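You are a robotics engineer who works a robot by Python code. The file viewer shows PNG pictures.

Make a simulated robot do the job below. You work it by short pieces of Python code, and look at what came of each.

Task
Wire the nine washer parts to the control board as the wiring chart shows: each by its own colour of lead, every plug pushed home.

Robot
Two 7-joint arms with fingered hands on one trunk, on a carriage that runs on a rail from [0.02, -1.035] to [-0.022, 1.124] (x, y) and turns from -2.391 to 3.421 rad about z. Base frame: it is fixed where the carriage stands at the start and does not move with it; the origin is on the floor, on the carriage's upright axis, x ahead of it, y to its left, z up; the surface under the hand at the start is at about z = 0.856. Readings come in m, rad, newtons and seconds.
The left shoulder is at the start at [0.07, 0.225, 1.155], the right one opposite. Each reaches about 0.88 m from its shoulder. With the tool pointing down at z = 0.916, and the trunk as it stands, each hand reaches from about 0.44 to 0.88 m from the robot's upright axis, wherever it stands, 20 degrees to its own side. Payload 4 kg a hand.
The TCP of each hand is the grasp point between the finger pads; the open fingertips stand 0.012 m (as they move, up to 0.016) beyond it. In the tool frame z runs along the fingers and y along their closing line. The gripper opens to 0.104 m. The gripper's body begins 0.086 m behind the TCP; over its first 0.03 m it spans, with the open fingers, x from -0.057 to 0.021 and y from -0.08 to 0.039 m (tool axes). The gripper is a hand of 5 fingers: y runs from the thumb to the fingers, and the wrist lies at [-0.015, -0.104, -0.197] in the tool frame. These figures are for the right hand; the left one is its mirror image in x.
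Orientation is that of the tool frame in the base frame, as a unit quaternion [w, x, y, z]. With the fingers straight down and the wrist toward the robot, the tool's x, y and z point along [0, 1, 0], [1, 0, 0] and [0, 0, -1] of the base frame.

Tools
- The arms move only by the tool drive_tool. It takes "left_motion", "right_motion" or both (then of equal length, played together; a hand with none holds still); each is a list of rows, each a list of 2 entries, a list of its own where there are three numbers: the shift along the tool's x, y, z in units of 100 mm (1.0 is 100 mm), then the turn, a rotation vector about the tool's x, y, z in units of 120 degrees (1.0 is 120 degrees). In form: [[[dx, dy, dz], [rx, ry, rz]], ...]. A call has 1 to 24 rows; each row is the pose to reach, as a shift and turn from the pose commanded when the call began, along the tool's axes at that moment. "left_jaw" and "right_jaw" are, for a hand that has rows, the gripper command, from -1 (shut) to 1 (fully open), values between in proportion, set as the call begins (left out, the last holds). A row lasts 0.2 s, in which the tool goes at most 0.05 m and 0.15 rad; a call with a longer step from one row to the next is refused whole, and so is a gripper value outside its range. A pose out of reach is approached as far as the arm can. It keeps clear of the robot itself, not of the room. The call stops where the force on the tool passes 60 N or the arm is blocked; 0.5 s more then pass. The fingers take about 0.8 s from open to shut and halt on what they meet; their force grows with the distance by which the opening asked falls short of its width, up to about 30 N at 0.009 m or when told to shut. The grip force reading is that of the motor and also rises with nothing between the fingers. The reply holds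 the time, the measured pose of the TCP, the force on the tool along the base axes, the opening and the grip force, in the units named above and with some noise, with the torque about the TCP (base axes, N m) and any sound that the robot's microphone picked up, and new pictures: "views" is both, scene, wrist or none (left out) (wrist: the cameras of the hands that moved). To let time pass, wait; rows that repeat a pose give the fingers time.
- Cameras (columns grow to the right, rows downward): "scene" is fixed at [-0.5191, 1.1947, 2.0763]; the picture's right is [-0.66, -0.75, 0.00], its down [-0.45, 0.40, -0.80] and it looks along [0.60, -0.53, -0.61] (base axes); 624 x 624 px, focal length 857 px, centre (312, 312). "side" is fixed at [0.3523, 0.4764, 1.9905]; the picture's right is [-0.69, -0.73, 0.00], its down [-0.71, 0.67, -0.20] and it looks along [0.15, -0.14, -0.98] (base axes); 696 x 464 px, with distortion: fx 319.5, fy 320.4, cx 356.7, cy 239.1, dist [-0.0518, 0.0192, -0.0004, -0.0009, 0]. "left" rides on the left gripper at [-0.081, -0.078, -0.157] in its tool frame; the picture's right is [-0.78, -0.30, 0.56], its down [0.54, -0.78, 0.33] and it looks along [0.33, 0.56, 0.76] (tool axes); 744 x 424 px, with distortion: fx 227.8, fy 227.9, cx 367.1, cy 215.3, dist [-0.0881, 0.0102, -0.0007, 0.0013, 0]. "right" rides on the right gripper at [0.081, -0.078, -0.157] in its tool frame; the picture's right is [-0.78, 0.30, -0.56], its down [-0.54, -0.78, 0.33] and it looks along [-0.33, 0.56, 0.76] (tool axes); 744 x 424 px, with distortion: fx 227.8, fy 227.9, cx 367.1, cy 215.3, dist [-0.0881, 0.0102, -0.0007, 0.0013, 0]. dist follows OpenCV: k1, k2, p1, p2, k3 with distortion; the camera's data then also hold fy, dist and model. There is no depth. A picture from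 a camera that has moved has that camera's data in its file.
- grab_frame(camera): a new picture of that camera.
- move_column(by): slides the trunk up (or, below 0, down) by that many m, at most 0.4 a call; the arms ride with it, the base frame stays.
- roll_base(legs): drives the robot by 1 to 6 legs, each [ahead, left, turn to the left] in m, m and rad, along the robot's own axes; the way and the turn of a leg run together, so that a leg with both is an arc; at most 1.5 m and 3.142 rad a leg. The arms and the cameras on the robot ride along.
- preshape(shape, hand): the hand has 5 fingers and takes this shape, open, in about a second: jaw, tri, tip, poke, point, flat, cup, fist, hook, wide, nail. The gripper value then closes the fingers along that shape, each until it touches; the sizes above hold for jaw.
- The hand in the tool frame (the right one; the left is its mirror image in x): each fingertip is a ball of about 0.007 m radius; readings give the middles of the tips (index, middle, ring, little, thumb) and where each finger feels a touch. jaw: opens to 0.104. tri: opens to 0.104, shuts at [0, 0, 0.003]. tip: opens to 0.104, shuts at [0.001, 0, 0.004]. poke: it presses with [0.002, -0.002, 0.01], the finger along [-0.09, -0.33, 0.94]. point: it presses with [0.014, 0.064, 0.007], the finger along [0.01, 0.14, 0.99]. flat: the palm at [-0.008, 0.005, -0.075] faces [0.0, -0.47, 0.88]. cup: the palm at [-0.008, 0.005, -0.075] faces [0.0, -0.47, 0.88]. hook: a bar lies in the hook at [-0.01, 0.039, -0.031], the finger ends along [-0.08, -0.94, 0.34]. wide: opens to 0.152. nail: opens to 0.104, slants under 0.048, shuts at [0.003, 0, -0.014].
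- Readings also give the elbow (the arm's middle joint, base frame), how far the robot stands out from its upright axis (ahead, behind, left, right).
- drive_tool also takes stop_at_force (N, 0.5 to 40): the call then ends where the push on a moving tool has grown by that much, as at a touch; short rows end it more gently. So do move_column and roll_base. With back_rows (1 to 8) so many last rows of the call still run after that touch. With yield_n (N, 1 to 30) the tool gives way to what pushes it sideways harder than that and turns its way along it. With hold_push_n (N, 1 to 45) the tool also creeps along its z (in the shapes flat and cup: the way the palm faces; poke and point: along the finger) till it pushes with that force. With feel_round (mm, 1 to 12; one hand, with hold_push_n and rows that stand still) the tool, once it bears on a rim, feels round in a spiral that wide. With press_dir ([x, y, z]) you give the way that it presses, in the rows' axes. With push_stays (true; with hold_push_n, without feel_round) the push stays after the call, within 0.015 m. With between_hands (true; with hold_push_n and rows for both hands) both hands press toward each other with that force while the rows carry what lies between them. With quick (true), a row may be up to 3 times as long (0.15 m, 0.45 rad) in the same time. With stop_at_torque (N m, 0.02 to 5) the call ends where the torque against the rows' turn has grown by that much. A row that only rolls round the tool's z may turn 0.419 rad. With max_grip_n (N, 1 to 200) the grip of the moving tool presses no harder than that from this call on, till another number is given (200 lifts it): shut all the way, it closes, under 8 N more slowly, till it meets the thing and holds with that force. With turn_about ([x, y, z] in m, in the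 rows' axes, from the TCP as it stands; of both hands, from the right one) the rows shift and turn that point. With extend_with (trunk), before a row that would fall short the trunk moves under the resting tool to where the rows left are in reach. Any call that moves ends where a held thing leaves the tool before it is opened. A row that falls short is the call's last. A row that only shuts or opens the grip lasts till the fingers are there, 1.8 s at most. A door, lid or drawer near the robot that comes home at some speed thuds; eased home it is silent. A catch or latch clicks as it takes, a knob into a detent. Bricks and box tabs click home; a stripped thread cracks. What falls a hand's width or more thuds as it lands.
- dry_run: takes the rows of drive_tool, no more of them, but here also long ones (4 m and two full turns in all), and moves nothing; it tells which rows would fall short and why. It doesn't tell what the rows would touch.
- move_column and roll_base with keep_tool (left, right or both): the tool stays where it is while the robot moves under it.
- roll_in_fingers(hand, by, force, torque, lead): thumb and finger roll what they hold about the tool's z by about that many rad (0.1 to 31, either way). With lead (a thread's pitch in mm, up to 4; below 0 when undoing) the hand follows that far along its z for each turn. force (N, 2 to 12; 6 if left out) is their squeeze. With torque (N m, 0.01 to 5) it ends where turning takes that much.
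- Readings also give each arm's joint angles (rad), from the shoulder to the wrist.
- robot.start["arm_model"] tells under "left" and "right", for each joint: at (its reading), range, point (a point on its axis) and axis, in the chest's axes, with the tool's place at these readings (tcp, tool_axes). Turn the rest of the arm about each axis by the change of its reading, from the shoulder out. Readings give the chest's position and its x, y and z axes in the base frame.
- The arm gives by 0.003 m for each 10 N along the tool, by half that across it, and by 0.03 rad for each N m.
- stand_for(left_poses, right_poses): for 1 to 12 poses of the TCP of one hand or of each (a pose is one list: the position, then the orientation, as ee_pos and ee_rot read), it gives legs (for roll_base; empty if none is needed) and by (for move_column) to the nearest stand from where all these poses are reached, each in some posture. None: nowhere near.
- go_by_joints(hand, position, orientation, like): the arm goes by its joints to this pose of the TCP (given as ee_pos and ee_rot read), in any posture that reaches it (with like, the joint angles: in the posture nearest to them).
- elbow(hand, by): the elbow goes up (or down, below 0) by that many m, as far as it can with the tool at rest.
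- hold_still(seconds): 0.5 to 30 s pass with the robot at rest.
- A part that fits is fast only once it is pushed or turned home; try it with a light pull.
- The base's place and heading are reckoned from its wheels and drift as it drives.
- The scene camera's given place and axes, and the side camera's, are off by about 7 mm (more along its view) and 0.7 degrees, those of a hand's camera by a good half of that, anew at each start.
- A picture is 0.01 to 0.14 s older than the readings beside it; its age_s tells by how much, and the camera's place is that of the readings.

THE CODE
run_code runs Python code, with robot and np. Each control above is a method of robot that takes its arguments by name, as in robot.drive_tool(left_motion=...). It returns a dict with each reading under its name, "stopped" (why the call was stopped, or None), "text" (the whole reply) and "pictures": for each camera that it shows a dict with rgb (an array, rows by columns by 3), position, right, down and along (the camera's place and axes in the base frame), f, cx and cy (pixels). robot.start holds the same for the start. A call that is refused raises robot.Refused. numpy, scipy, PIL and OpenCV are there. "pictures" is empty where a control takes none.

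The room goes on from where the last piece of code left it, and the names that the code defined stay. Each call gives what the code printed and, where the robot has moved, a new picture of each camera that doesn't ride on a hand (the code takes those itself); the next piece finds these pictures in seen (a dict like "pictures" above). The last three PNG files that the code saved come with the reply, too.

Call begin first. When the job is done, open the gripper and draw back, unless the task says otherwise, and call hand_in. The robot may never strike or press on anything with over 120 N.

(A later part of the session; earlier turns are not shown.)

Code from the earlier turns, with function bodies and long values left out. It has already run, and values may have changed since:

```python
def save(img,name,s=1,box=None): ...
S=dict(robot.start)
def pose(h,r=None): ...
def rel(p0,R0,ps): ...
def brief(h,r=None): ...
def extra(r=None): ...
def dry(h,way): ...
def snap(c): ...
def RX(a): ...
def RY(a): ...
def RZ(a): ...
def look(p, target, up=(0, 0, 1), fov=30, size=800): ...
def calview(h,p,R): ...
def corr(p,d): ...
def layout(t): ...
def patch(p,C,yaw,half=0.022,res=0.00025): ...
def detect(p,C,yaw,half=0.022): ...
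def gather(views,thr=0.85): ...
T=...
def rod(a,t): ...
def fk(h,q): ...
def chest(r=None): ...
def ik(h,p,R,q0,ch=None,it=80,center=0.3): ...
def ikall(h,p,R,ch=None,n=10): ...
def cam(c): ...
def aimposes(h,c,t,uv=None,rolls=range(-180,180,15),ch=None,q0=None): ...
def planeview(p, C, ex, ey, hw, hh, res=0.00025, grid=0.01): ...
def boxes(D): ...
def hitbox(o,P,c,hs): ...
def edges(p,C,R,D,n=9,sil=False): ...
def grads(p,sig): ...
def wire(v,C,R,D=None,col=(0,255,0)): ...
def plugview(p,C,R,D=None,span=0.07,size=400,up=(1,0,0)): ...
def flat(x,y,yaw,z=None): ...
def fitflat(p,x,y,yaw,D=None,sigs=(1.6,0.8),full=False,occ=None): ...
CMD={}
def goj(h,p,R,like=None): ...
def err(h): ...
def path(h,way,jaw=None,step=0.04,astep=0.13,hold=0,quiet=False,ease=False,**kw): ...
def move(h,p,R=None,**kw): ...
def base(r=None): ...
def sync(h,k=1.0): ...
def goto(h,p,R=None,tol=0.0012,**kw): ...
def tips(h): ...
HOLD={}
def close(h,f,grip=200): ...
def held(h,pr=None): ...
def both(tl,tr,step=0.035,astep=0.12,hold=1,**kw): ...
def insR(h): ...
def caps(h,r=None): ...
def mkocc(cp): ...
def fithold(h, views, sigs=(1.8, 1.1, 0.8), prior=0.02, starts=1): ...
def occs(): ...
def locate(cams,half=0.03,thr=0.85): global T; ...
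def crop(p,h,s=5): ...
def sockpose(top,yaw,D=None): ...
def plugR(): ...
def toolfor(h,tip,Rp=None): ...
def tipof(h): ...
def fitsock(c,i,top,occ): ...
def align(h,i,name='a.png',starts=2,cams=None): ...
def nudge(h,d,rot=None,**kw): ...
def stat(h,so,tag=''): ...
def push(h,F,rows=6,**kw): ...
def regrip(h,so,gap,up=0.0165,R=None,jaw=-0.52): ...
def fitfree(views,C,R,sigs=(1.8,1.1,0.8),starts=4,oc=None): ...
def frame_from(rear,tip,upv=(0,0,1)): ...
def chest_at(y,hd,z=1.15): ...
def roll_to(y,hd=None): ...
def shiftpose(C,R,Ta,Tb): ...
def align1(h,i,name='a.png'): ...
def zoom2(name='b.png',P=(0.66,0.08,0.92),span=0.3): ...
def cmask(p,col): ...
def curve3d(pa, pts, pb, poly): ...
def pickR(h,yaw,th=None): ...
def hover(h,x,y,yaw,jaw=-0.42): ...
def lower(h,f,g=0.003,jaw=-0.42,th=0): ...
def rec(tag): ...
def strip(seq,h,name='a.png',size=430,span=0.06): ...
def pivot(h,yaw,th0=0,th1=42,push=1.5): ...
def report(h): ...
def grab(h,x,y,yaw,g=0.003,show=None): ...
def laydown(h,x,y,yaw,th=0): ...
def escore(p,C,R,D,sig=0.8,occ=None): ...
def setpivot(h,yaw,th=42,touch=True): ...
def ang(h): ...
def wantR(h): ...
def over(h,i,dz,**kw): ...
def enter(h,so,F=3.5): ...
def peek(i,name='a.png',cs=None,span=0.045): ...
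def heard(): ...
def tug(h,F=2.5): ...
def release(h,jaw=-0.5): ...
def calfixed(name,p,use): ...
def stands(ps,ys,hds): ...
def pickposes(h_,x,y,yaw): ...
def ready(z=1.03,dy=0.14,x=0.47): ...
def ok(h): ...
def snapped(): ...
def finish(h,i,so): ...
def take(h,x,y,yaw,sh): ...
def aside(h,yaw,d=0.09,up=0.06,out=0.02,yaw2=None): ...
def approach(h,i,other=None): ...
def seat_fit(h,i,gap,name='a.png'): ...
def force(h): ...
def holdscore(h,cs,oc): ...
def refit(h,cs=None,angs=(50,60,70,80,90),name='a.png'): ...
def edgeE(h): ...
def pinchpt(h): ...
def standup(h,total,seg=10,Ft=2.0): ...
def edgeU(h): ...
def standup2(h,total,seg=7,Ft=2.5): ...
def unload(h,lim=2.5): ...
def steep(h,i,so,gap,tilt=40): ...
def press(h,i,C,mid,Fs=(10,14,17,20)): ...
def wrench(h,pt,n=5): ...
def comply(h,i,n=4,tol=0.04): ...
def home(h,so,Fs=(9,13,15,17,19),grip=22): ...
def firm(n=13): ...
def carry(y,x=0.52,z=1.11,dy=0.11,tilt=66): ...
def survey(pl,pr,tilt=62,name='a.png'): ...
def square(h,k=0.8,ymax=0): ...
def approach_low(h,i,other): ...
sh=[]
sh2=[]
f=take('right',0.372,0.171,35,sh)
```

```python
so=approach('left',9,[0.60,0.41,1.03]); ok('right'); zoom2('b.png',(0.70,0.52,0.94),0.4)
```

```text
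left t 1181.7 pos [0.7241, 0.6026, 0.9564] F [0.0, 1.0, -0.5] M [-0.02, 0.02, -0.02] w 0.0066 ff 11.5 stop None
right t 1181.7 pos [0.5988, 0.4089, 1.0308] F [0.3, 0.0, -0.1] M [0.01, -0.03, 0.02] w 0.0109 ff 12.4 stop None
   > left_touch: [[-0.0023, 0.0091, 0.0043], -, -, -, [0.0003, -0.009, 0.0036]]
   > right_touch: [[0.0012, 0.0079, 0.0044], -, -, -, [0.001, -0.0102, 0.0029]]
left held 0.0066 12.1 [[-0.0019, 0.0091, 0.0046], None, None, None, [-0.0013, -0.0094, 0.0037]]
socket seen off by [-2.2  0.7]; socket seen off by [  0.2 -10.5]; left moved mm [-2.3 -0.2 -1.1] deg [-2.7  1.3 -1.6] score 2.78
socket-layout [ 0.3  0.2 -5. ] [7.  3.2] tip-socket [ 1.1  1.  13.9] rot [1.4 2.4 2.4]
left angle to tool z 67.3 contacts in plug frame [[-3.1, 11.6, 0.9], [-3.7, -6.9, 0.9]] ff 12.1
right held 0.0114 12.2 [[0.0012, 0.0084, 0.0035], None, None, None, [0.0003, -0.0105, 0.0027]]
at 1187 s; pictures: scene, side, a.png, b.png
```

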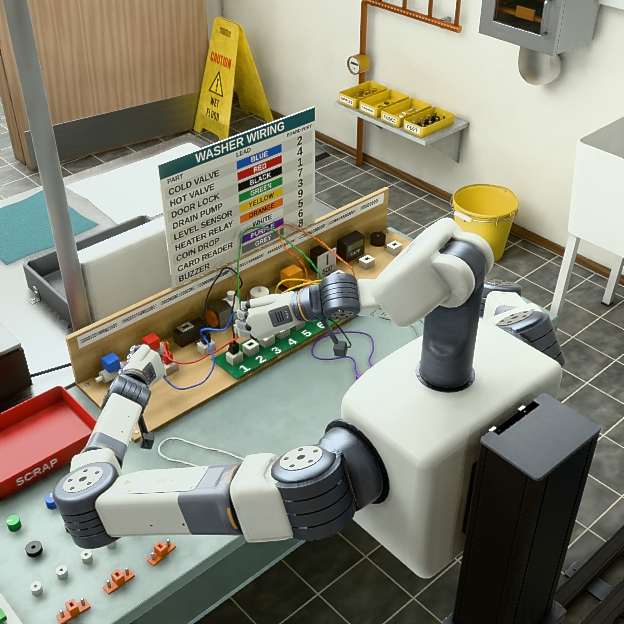

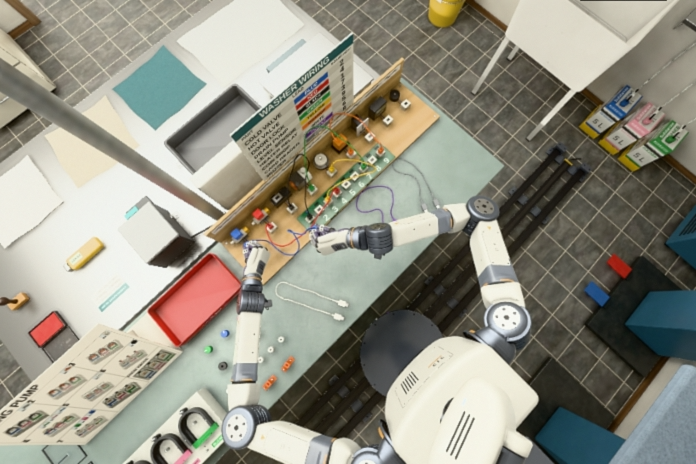

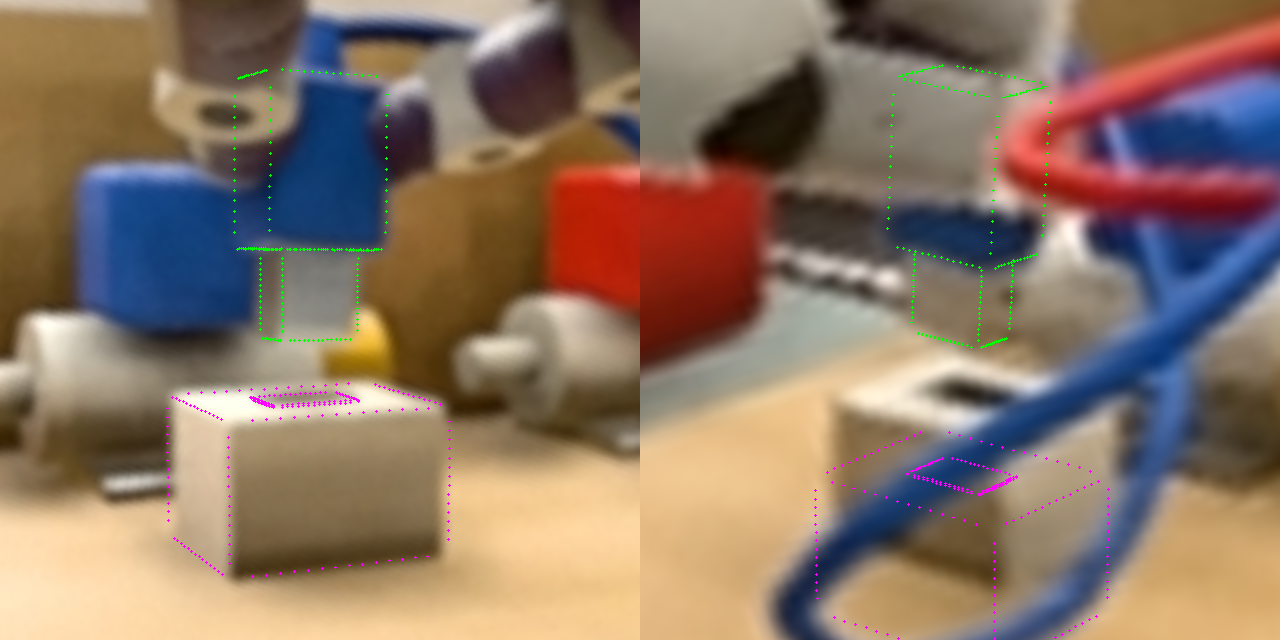

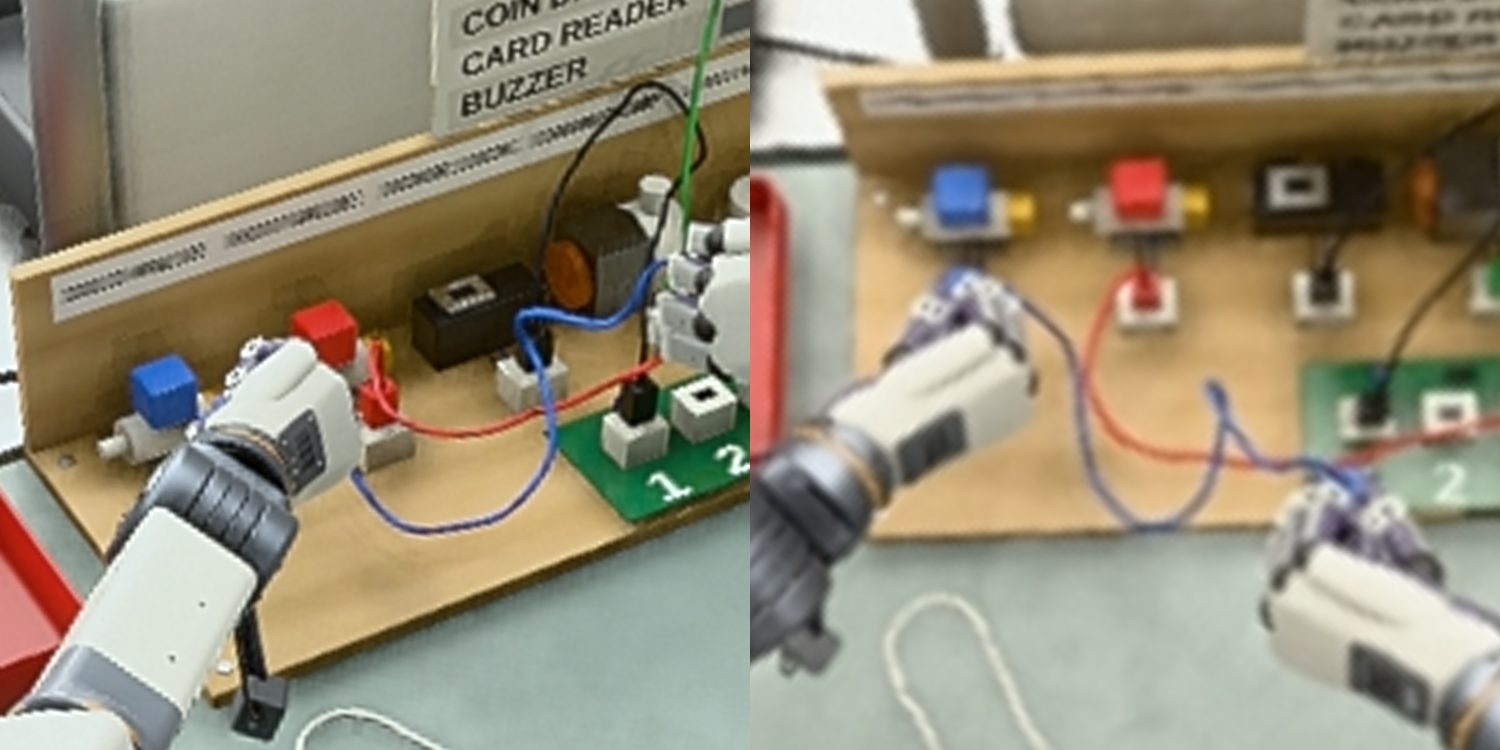

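```python
h='left'; so=tipof(h)+[0.0025,-0.0005,0]; so[2]=layout(T)[9][2]; print((so-layout(T)[9])*1000)
square(h); print(finish(h,9,so)); ok('right')
```

```text
[3.8929 0.7357 0.    ]
above tip-socket [0.8 1.7 1.5] F [0.6, 0.3, -1.0] w 0.0066 ff 11.8 [[-0.0022, 0.0094, 0.0038], None, None, None, [-0.0006, -0.0091, 0.0032]] [] 
in tip-socket [ 1.1 -0.4 -3.4] F [0.3, -0.6, 1.4] w 0.0066 ff 11.3 [[-0.0026, 0.0088, 0.004], None, None, None, [0.0005, -0.0097, 0.0032]] [] stopped in row 8 (left hand): the force on the tool changed by as much as was asked; the c
in by 3.4
9 tip-socket [ 0.6 -1.3 -8.6] F [-0.91, 0.17, 5.29] w 0.0053 ff 22.1 [[-0.001, 0.009, 0.0031], None, None, None, [0.001, -0.0091, 0.003]] [] 
13 tip-socket [-0.4 -0.6 -9.5] F [-1.48, 0.11, 10.52] w 0.0054 ff 22.1 [[-0.0006, 0.0085, 0.0046], None, None, None, [0.0017, -0.0094, 0.0015]] [] 
  F [-1.4  0.3 12.7] M [-0.062 -0.118  0.01 ] twist -0.061 [[-0.0012, 0.009, 0.0039], None, None, None, [0.0022, -0.0094, 0.0018]]
  F [-1.5  1.1 12.7] M [-0.011 -0.098 -0.022] twist -0.001 [[-0.0002, 0.009, 0.0042], None, None, None, [-0.0003, -0.0087, 0.0025]]
15 tip-socket [-0.5 -2.7 -9.9] F [-0.84, 1.39, 13.21] w 0.0053 ff 21.9 [[-0.0008, 0.0093, 0.0043], None, None, None, [0.0008, -0.0087, 0.0018]] [] 
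  F [-0.6  2.  14.4] M [-0.093 -0.081 -0.026] twist -0.075 [[-0.0006, 0.0089, 0.0036], None, None, None, [0.0011, -0.0096, 0.0019]]
  F [-1.   1.4 12.6] M [-0.007 -0.076 -0.058] twist 0.017 [[-0.0014, 0.0099, 0.0046], None, None, None, [0.0002, -0.0086, 0.0017]]
seat tip-socket [ -0.6   0.4 -14.4] F [-1.93, 2.12, 11.87] w 0.0053 ff 21.9 [[-0.0014, 0.0094, 0.0037], None, None, None, [-0.0002, -0.0089, 0.0028]] [] 
home True
tug: force -3.8 rose mm 1.8 [] steps 4
holds True
True
right held 0.0108 11.7 [[0.0009, 0.007, 0.0042], None, None, None, [0.0006, -0.0113, 0.0035]]
at 1212 s; pictures: scene, side, a.png
```

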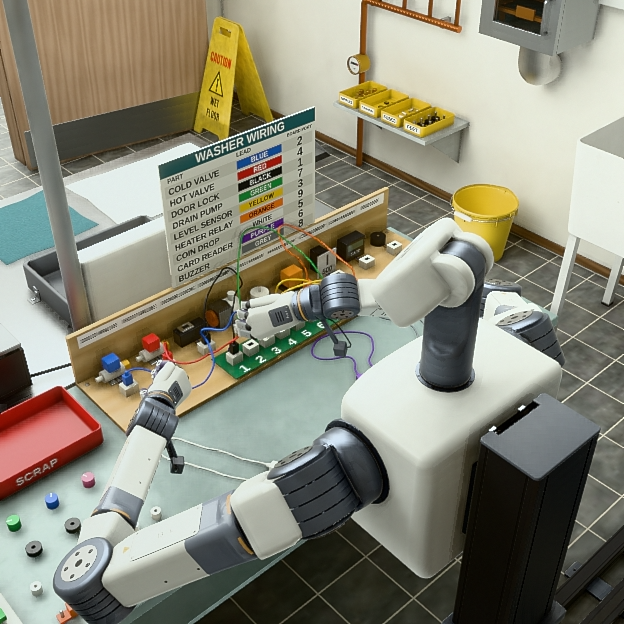

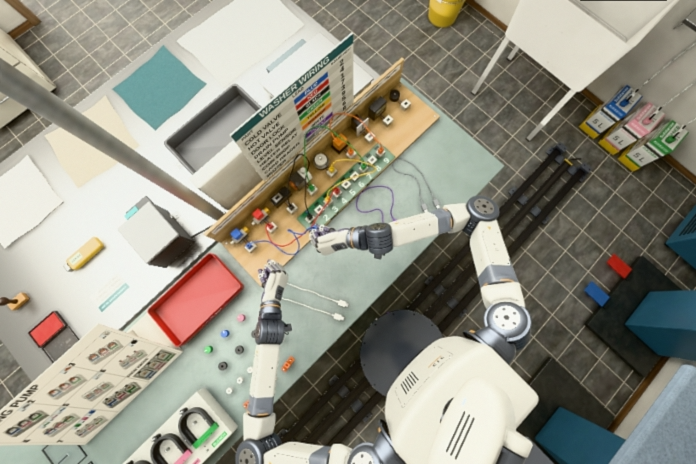

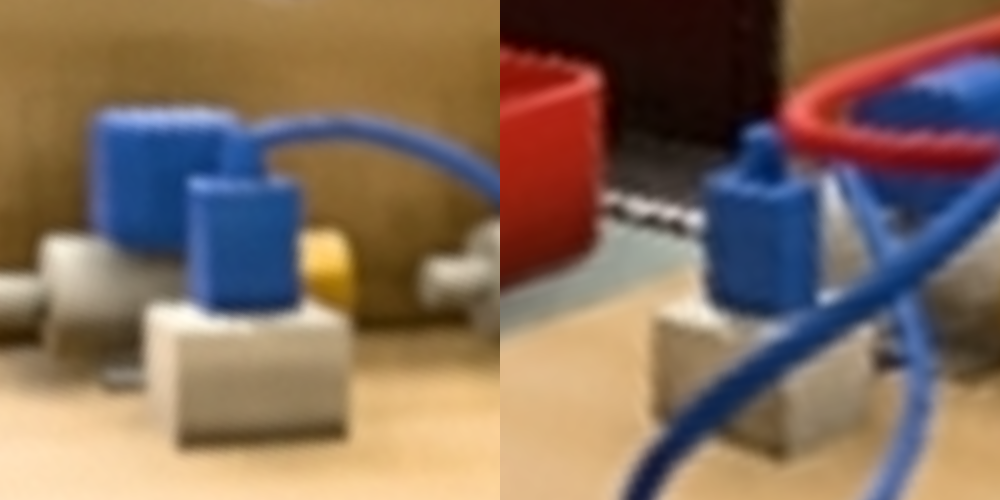

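```python
print(S['left_elbow'],S['right_elbow'])
move('left',CMD['left'][0]+[-0.06,0,0.04],insR('left'),step=0.02,quiet=True); sync('left')
so=approach_low('right',1,[0.56,0.485,0.975])
zoom2('b.png',(0.70,0.42,0.95),0.45); print(S['left_elbow'],S['right_elbow'])
```

```text
[0.2389, 0.9362, 1.0459] [0.2818, 0.0296, 1.0686]
left t 1219.3 pos [0.5402, 0.4842, 0.9954] F [-0.5, 0.1, -0.3] M [-0.02, 0.01, 0.01] w 0.026 ff 0.1 stop None
right t 1219.3 pos [0.5709, 0.3397, 0.9956] F [0.5, 0.3, 0.3] M [0.01, 0.03, -0.01] w 0.0108 ff 12.2 stop None
   > right_touch: [[0.0003, 0.0075, 0.0043], -, -, -, [-0.0001, -0.0099, 0.003]]
left t 1221.8 pos [0.5609, 0.4832, 0.9743] F [-0.8, -0.6, 0.0] M [-0.02, -0.02, 0.0] w 0.026 ff 0.1 stop None
right t 1221.8 pos [0.5847, 0.3378, 0.9501] F [-0.3, 0.4, -0.3] M [-0.01, 0.01, 0.01] w 0.0098 ff 11.9 stop None
   > right_touch: [[0.0021, 0.0076, 0.0043], -, -, -, [0.0007, -0.0102, 0.0034]]
right held 0.0107 12.0 [[0.0007, 0.0086, 0.0031], None, None, None, [-0.0008, -0.0104, 0.0024]]
socket seen off by [ 0.9 -4.5]; socket seen off by [1.1 1.1]; right moved mm [-1.8  1.2 -0.1] deg [-0.2  3.2  4.4] score 2.94
socket-layout [-0.7 -0.6 -1.6] [1.7 3.5] tip-socket [ 1.4 -2.2 10.2] rot [-4.6 -0.3  0.2]
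right angle to tool z 65.1 contacts in plug frame [[-3.1, -12.4, 2.5], [-2.5, 6.6, 1.7]] ff 12.0
[0.2995, 0.8779, 1.0449] [0.2839, 0.0127, 1.1083]
at 1227 s; pictures: scene, side, a.png, b.png
```

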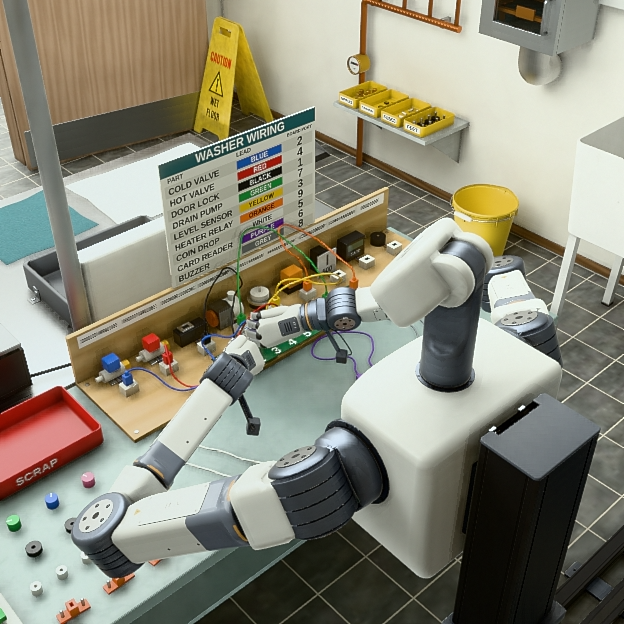

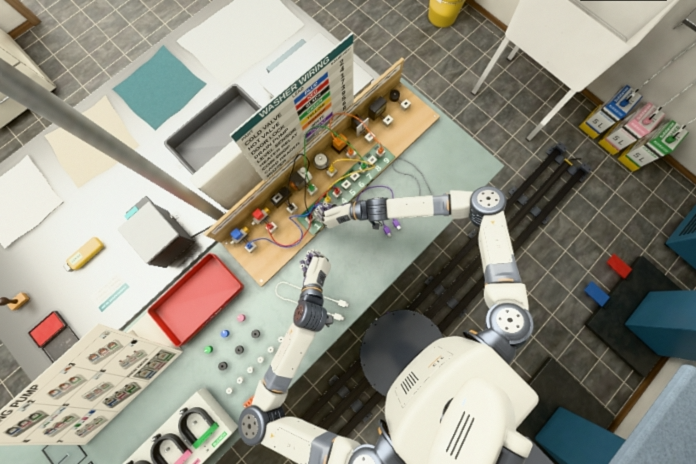

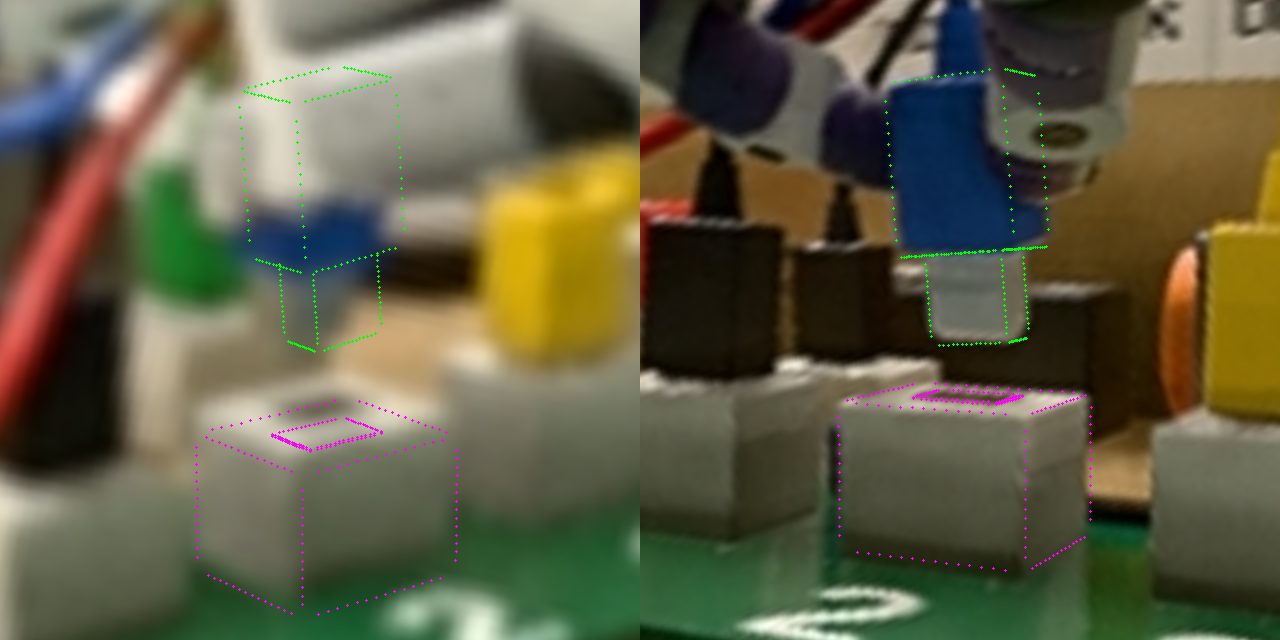

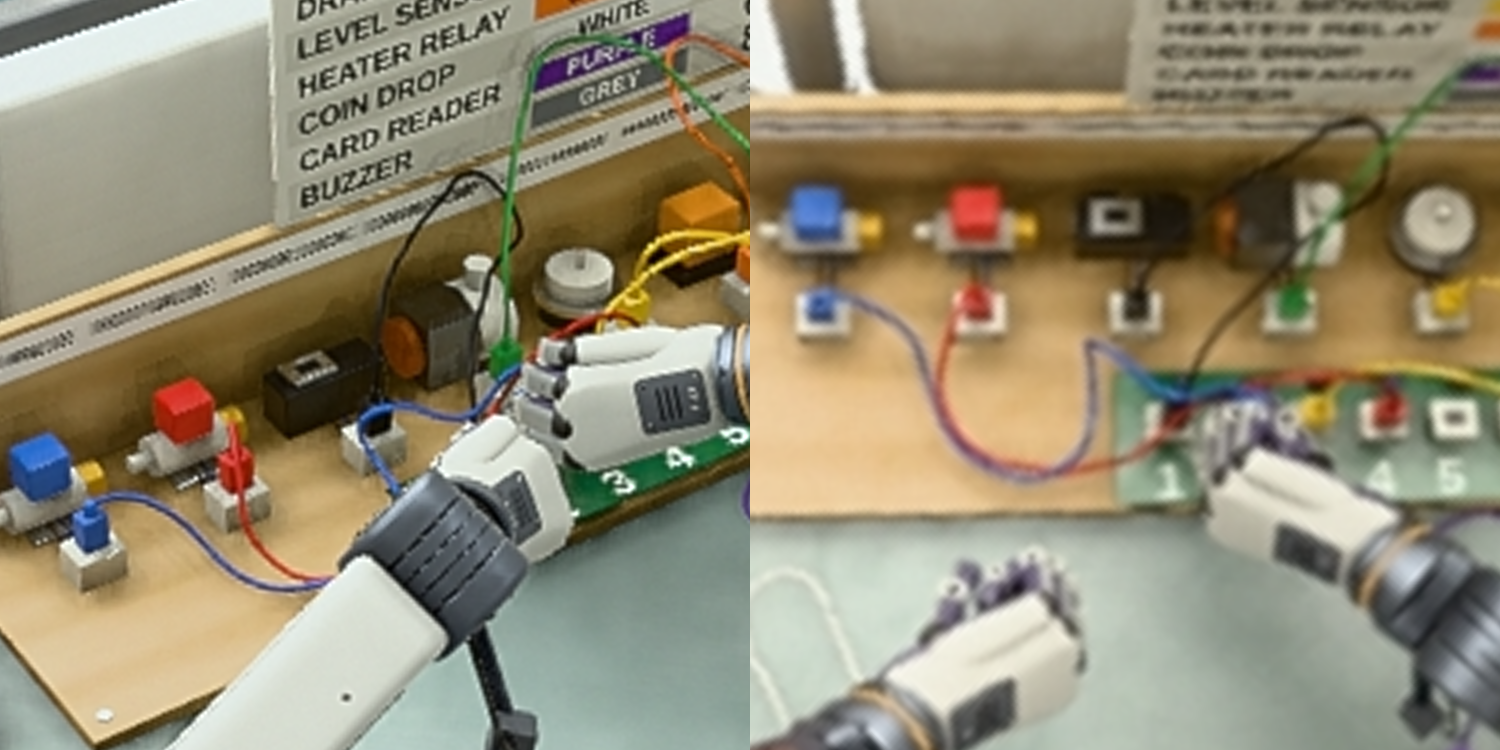

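```python
h='right'
p,R=pose(h); C,Rp=held(h); HOLD[h]=(R.T@(C+[0.002,0.0015,0]-p),HOLD[h][1])
nudge(h,[-0.003,0.0005,-0.002],rot=[3.5,0,0],astep=0.05,hold=1); sync(h,0.5)
move('left',[0.585,0.475,1.0],RZ(-10)@insR('left'),step=0.015,quiet=True,hold=2); sync('left')
so=align(h,1,starts=1); report(h)
```

```text
socket seen off by [ 0.6 -0.5]; socket seen off by [0.7 1. ]; right moved mm [-0.5  0.6 -0.6] deg [ 3.9 -0.5 -0.9] score 3.1
socket-layout [-0.3 -0.6  0.3] [0.5 1. ] tip-socket [ 0.8 -0.1  6.4] rot [-0.1  0.1 -3.8]
right angle to tool z 65.4 contacts in plug frame [[-2.9, -10.9, 4.8], [-0.6, 7.3, 3.1]] ff 12.0
at 1229 s; pictures: scene, side, a.png
```

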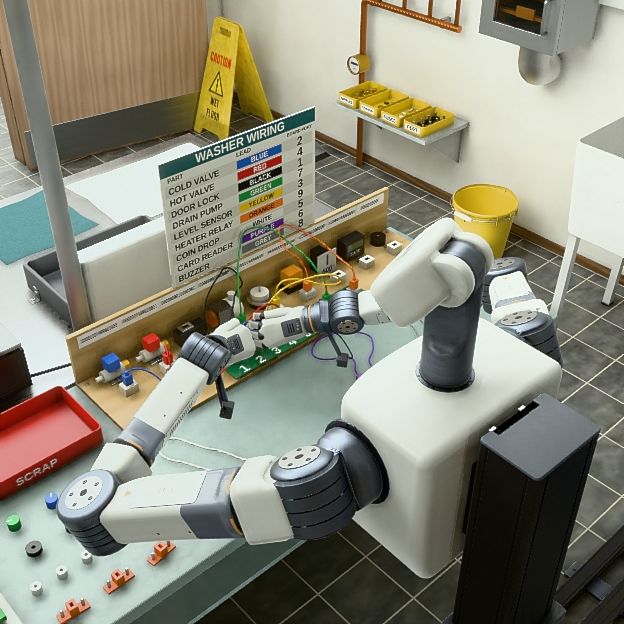

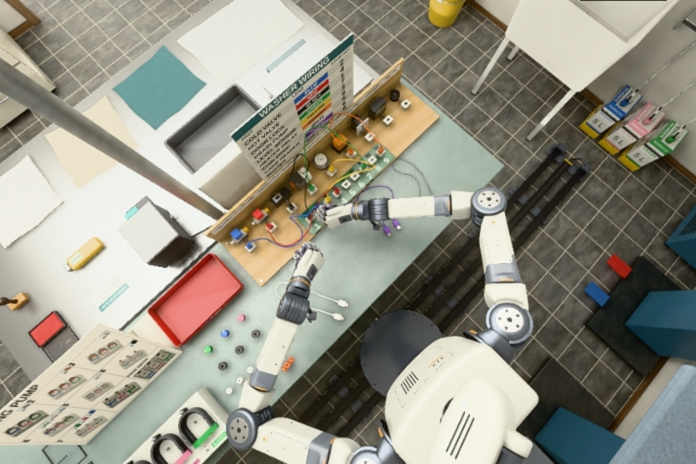

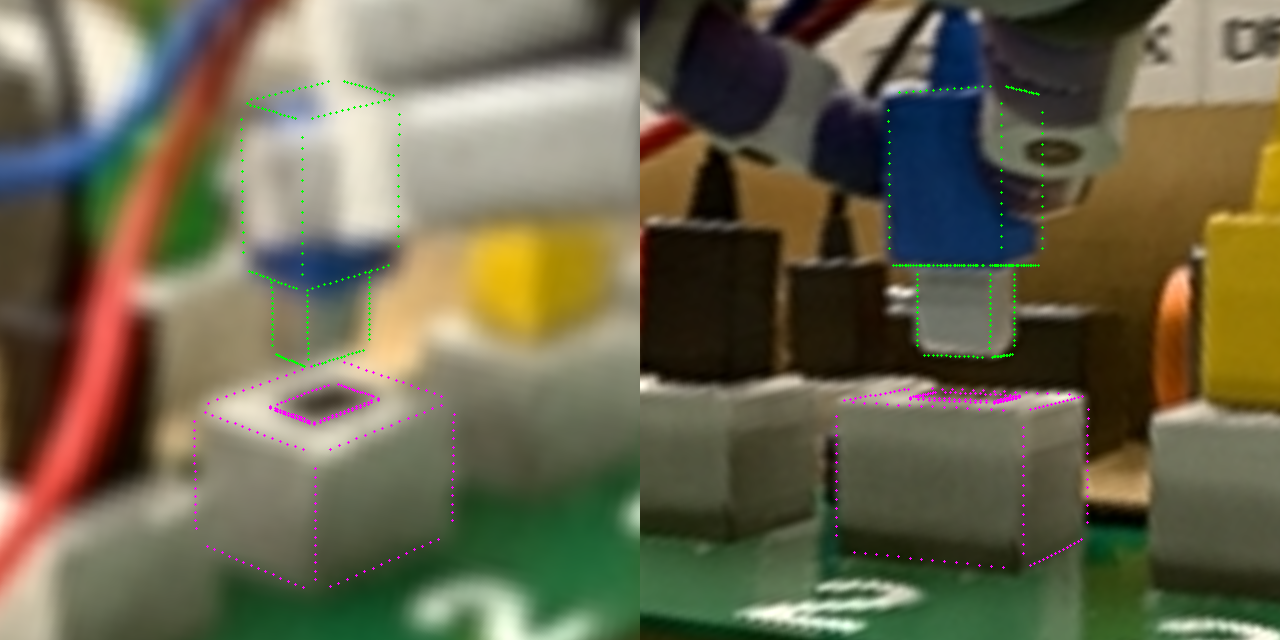

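```python
square('right',0.6); print(finish('right',1,so))
zoom2('b.png',(0.70,0.40,0.95),0.55)
```

```text
above tip-socket [-1.3  0.1  2.7] F [-0.6, 0.0, 0.1] w 0.0103 ff 11.7 [[0.0011, 0.0085, 0.0042], None, None, None, [0.0005, -0.0097, 0.0037]] [] 
in tip-socket [-1.1 -1.2  0.6] F [-0.1, 0.0, 0.3] w 0.0103 ff 12.3 [[0.0013, 0.0074, 0.0042], None, None, None, [0.001, -0.0098, 0.003]] [] stopped in row 4 (right hand): the force on the tool changed by as much as was asked; the 
in by -0.6
False
at 1233 s; pictures: scene, side, a.png, b.png
```

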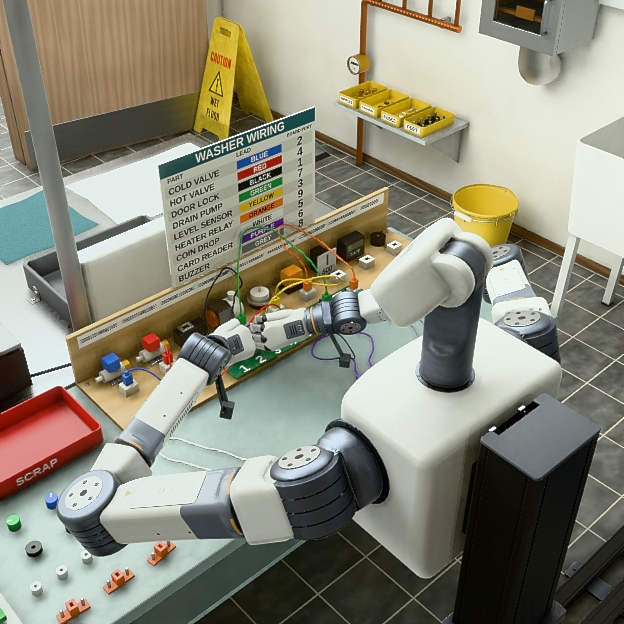

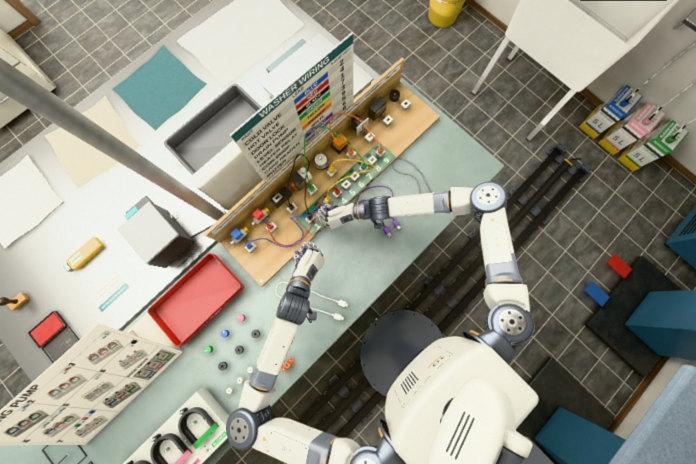

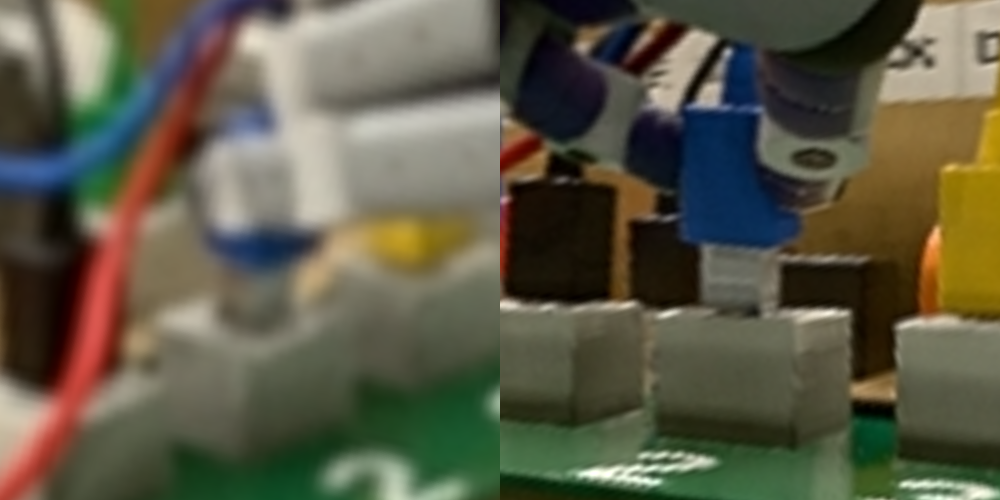

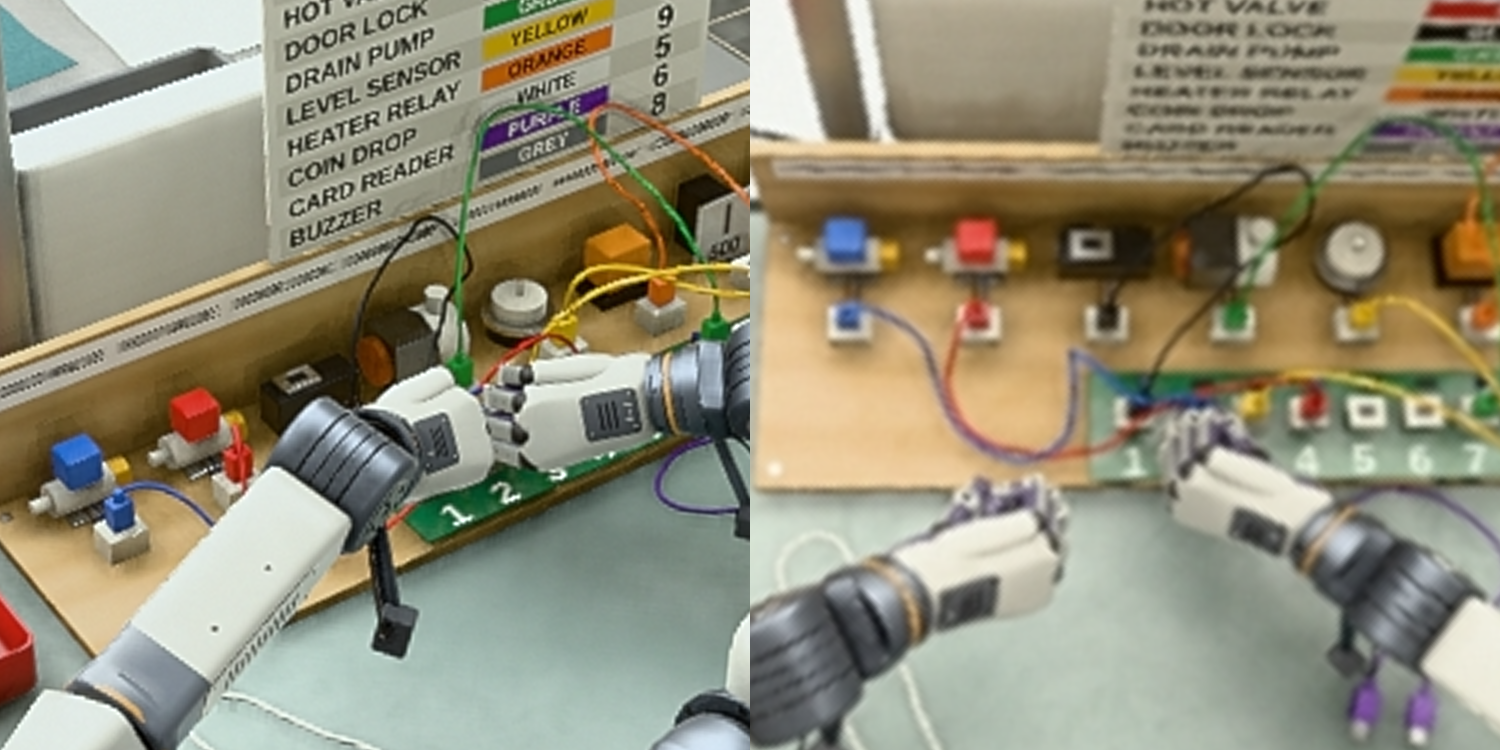

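```python
def retry(h,i,so,d):
    z0=tipof(h)[2]
    nudge(h,[d[0],d[1],0.0003],hold=2); stat(h,so,'slid')
    nudge(h,[-0.0003,0,-0.010],step=0.0015,stop_at_force=3.5); stat(h,so,'in'); dz=z0-tipof(h)[2]; print(dz); r=False
    if dz>0.0028:
        r=home(h,so); print('home',r)
        if r:
            r=tug(h); print('holds',r)
            if r: release(h)
    peek(i); return r
print(retry('right',1,so,[0.0018,-0.0012]))
zoom2('b.png',(0.70,0.40,0.95),0.55)
```

```text
slid tip-socket [-0.  -1.9  0.3] F [0.34, 0.36, 0.25] w 0.0102 ff 12.3 [[0.0007, 0.008, 0.0034], None, None, None, [0.0, -0.0103, 0.0033]] [] 
in tip-socket [-0.5 -2.8 -0. ] F [0.0, -0.2, 0.9] w 0.01 ff 12.1 [[-0.0002, 0.0077, 0.0035], None, None, None, [-0.0006, -0.0097, 0.0028]] [] stopped in row 5 (right hand): the force on the tool changed by as much as was asked; the 
0.0005999999999999339
False
at 1235 s; pictures: scene, side, a.png, b.png
```

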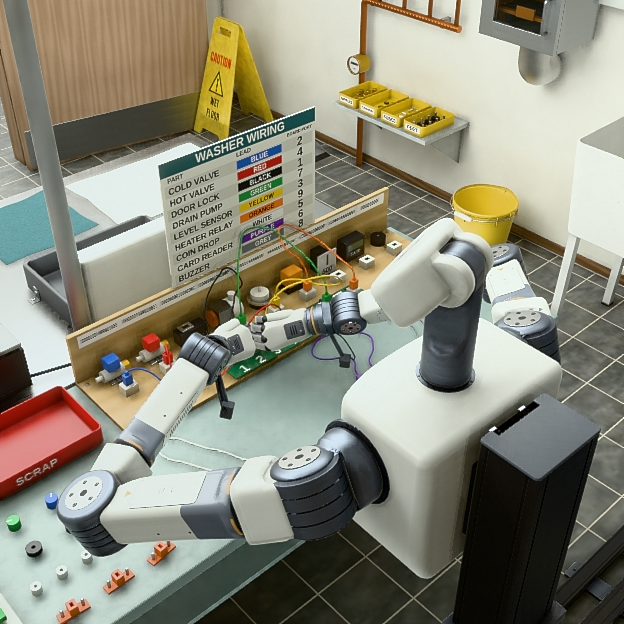

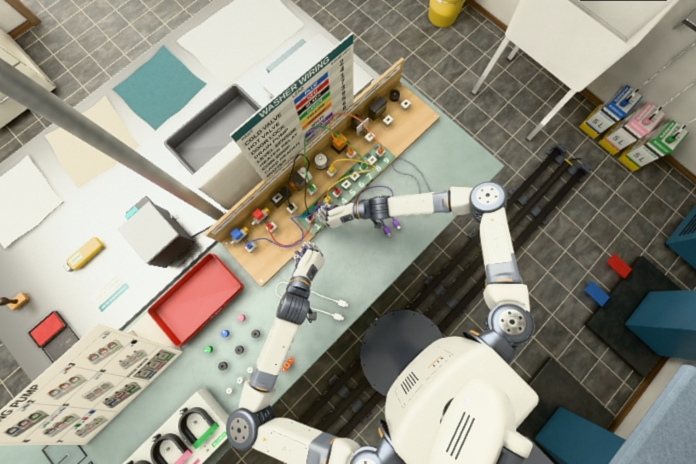

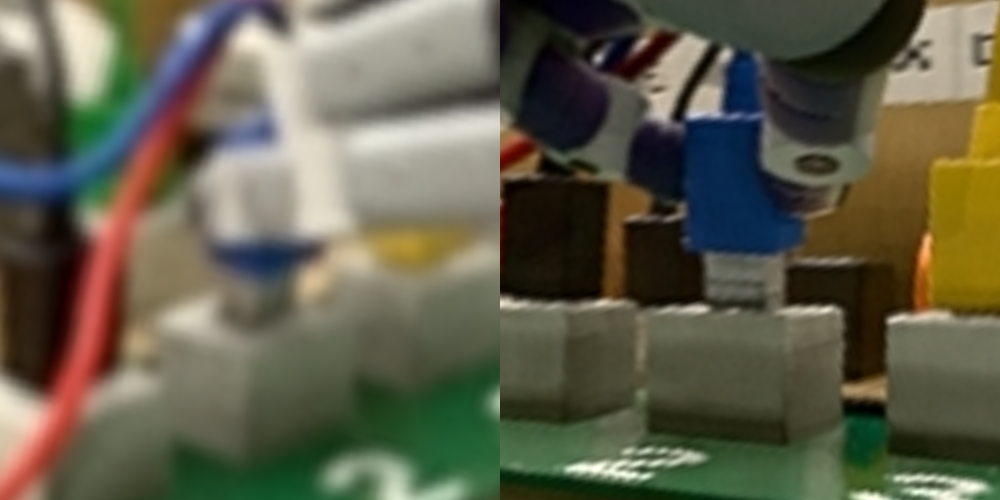

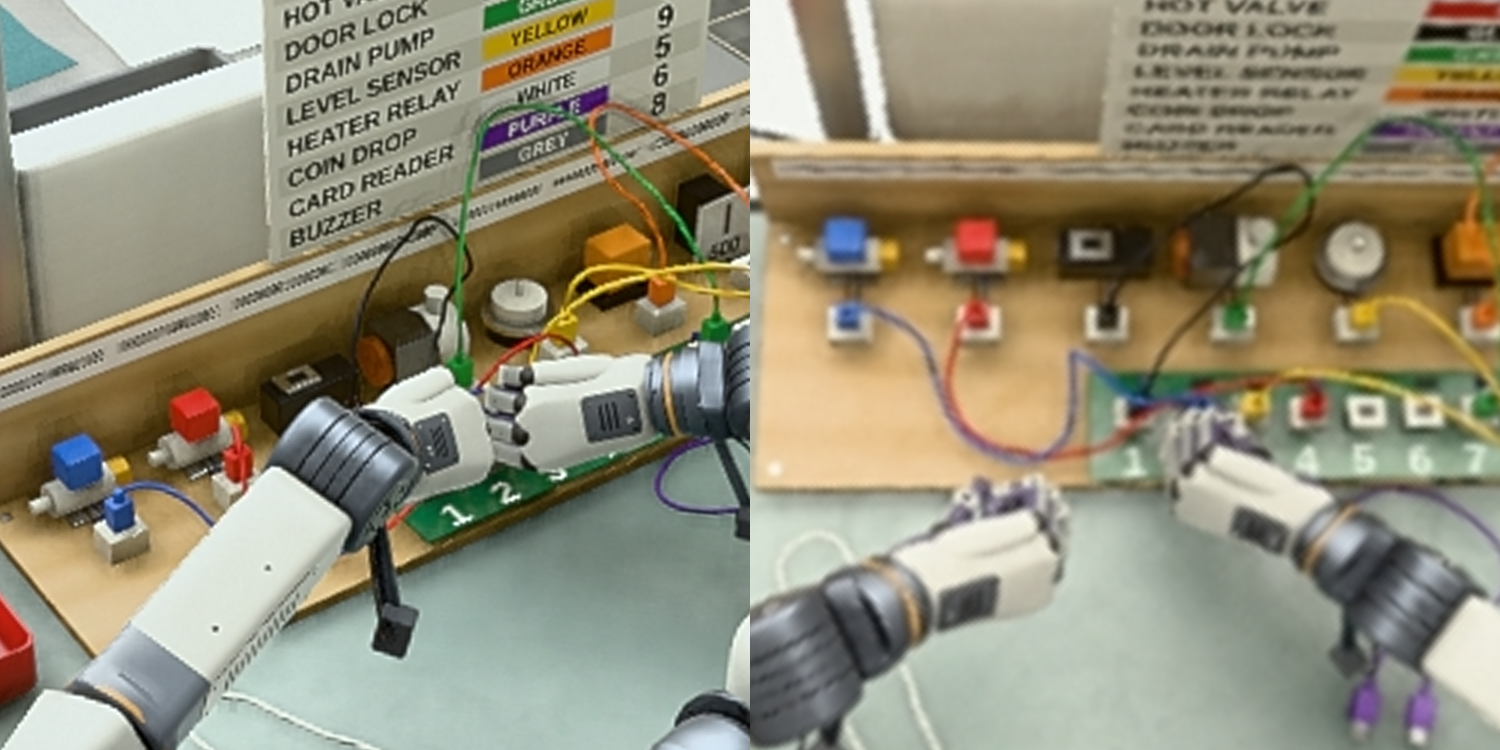

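```python
z0=tipof(h)[2]; push(h,7,rows=7); stat(h,so,7); dz=z0-tipof(h)[2]; print(dz); r=False
if dz>0.0025:
    r=home(h,so); print('home',r)
    if r:
        r=tug(h); print('holds',r)
        if r: release(h)
peek(1); zoom2('b.png',(0.70,0.40,0.95),0.55)
```

```text
7 tip-socket [-0.4 -2.2 -2.5] F [-0.61, -0.34, 4.77] w 0.01 ff 12.1 [[-0.0006, 0.0073, 0.0037], None, None, None, [-0.0015, -0.0093, 0.0032]] [] 
0.002478019720066671
at 1237 s; pictures: scene, side, a.png, b.png
```

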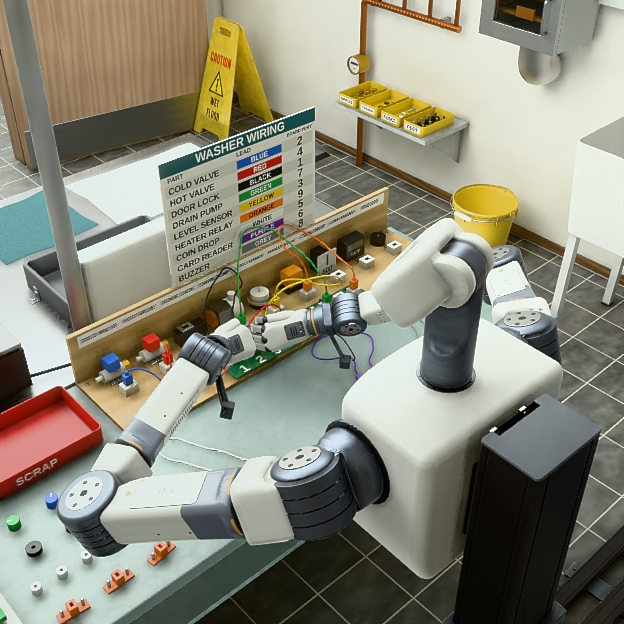

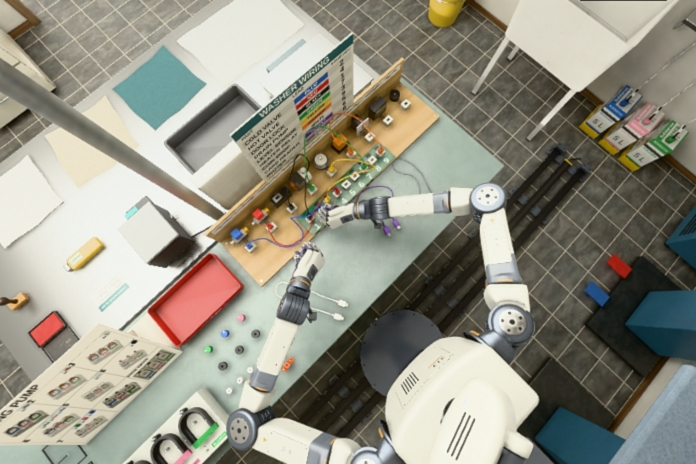

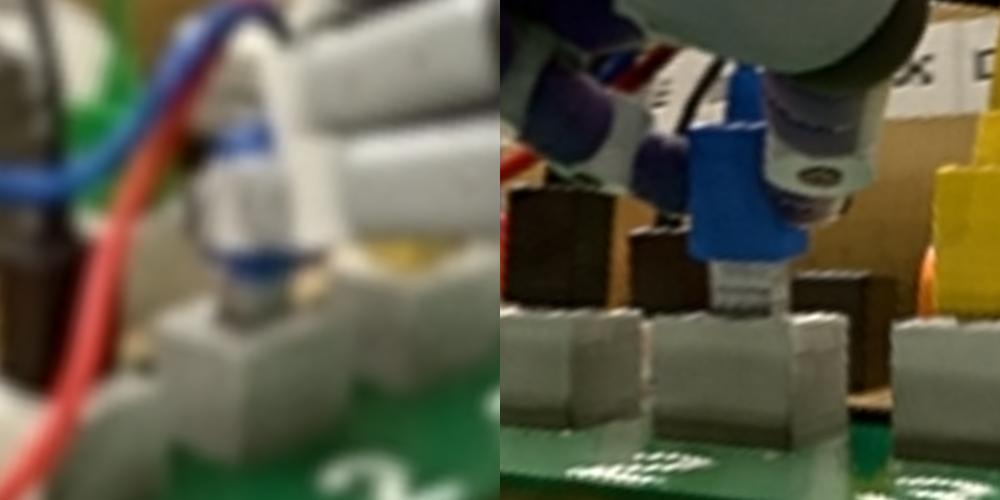

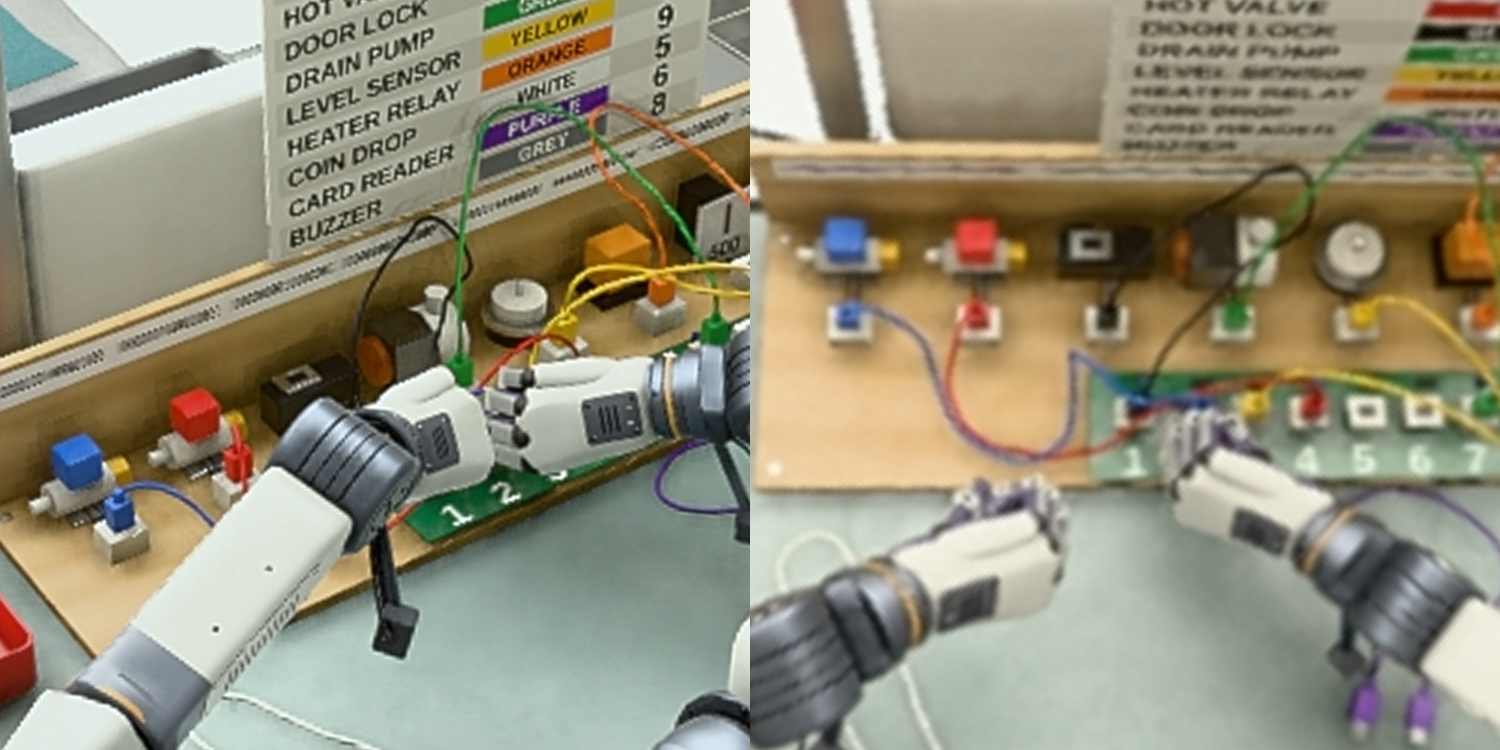

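```python
F,M=wrench(h,layout(T)[1]+[0,0,-0.002],5); print(F,M)
z0=tipof(h)[2]
for rot in([0,0,-4],[0,0,-3],[0,0,11]):
    CMD[h]=pose(h); nudge(h,[0,0,0],rot=rot,astep=0.04,hold=1); push(h,7,rows=5); stat(h,so,rot)
    if z0-tipof(h)[2]>0.002: break
dz=z0-tipof(h)[2]; print(dz); peek(1)
```

```text
[-0.6  -0.66  7.38] [ 0.0211  0.0255 -0.013 ]
[0, 0, -4] tip-socket [ 0.3 -1.1 -7.3] F [-0.32, -0.02, 4.94] w 0.0099 ff 12.4 [[0.0, 0.0078, 0.0043], None, None, None, [0.0, -0.0101, 0.0035]] [] 
0.0048293895039344115
at 1241 s; pictures: scene, side, a.png
```

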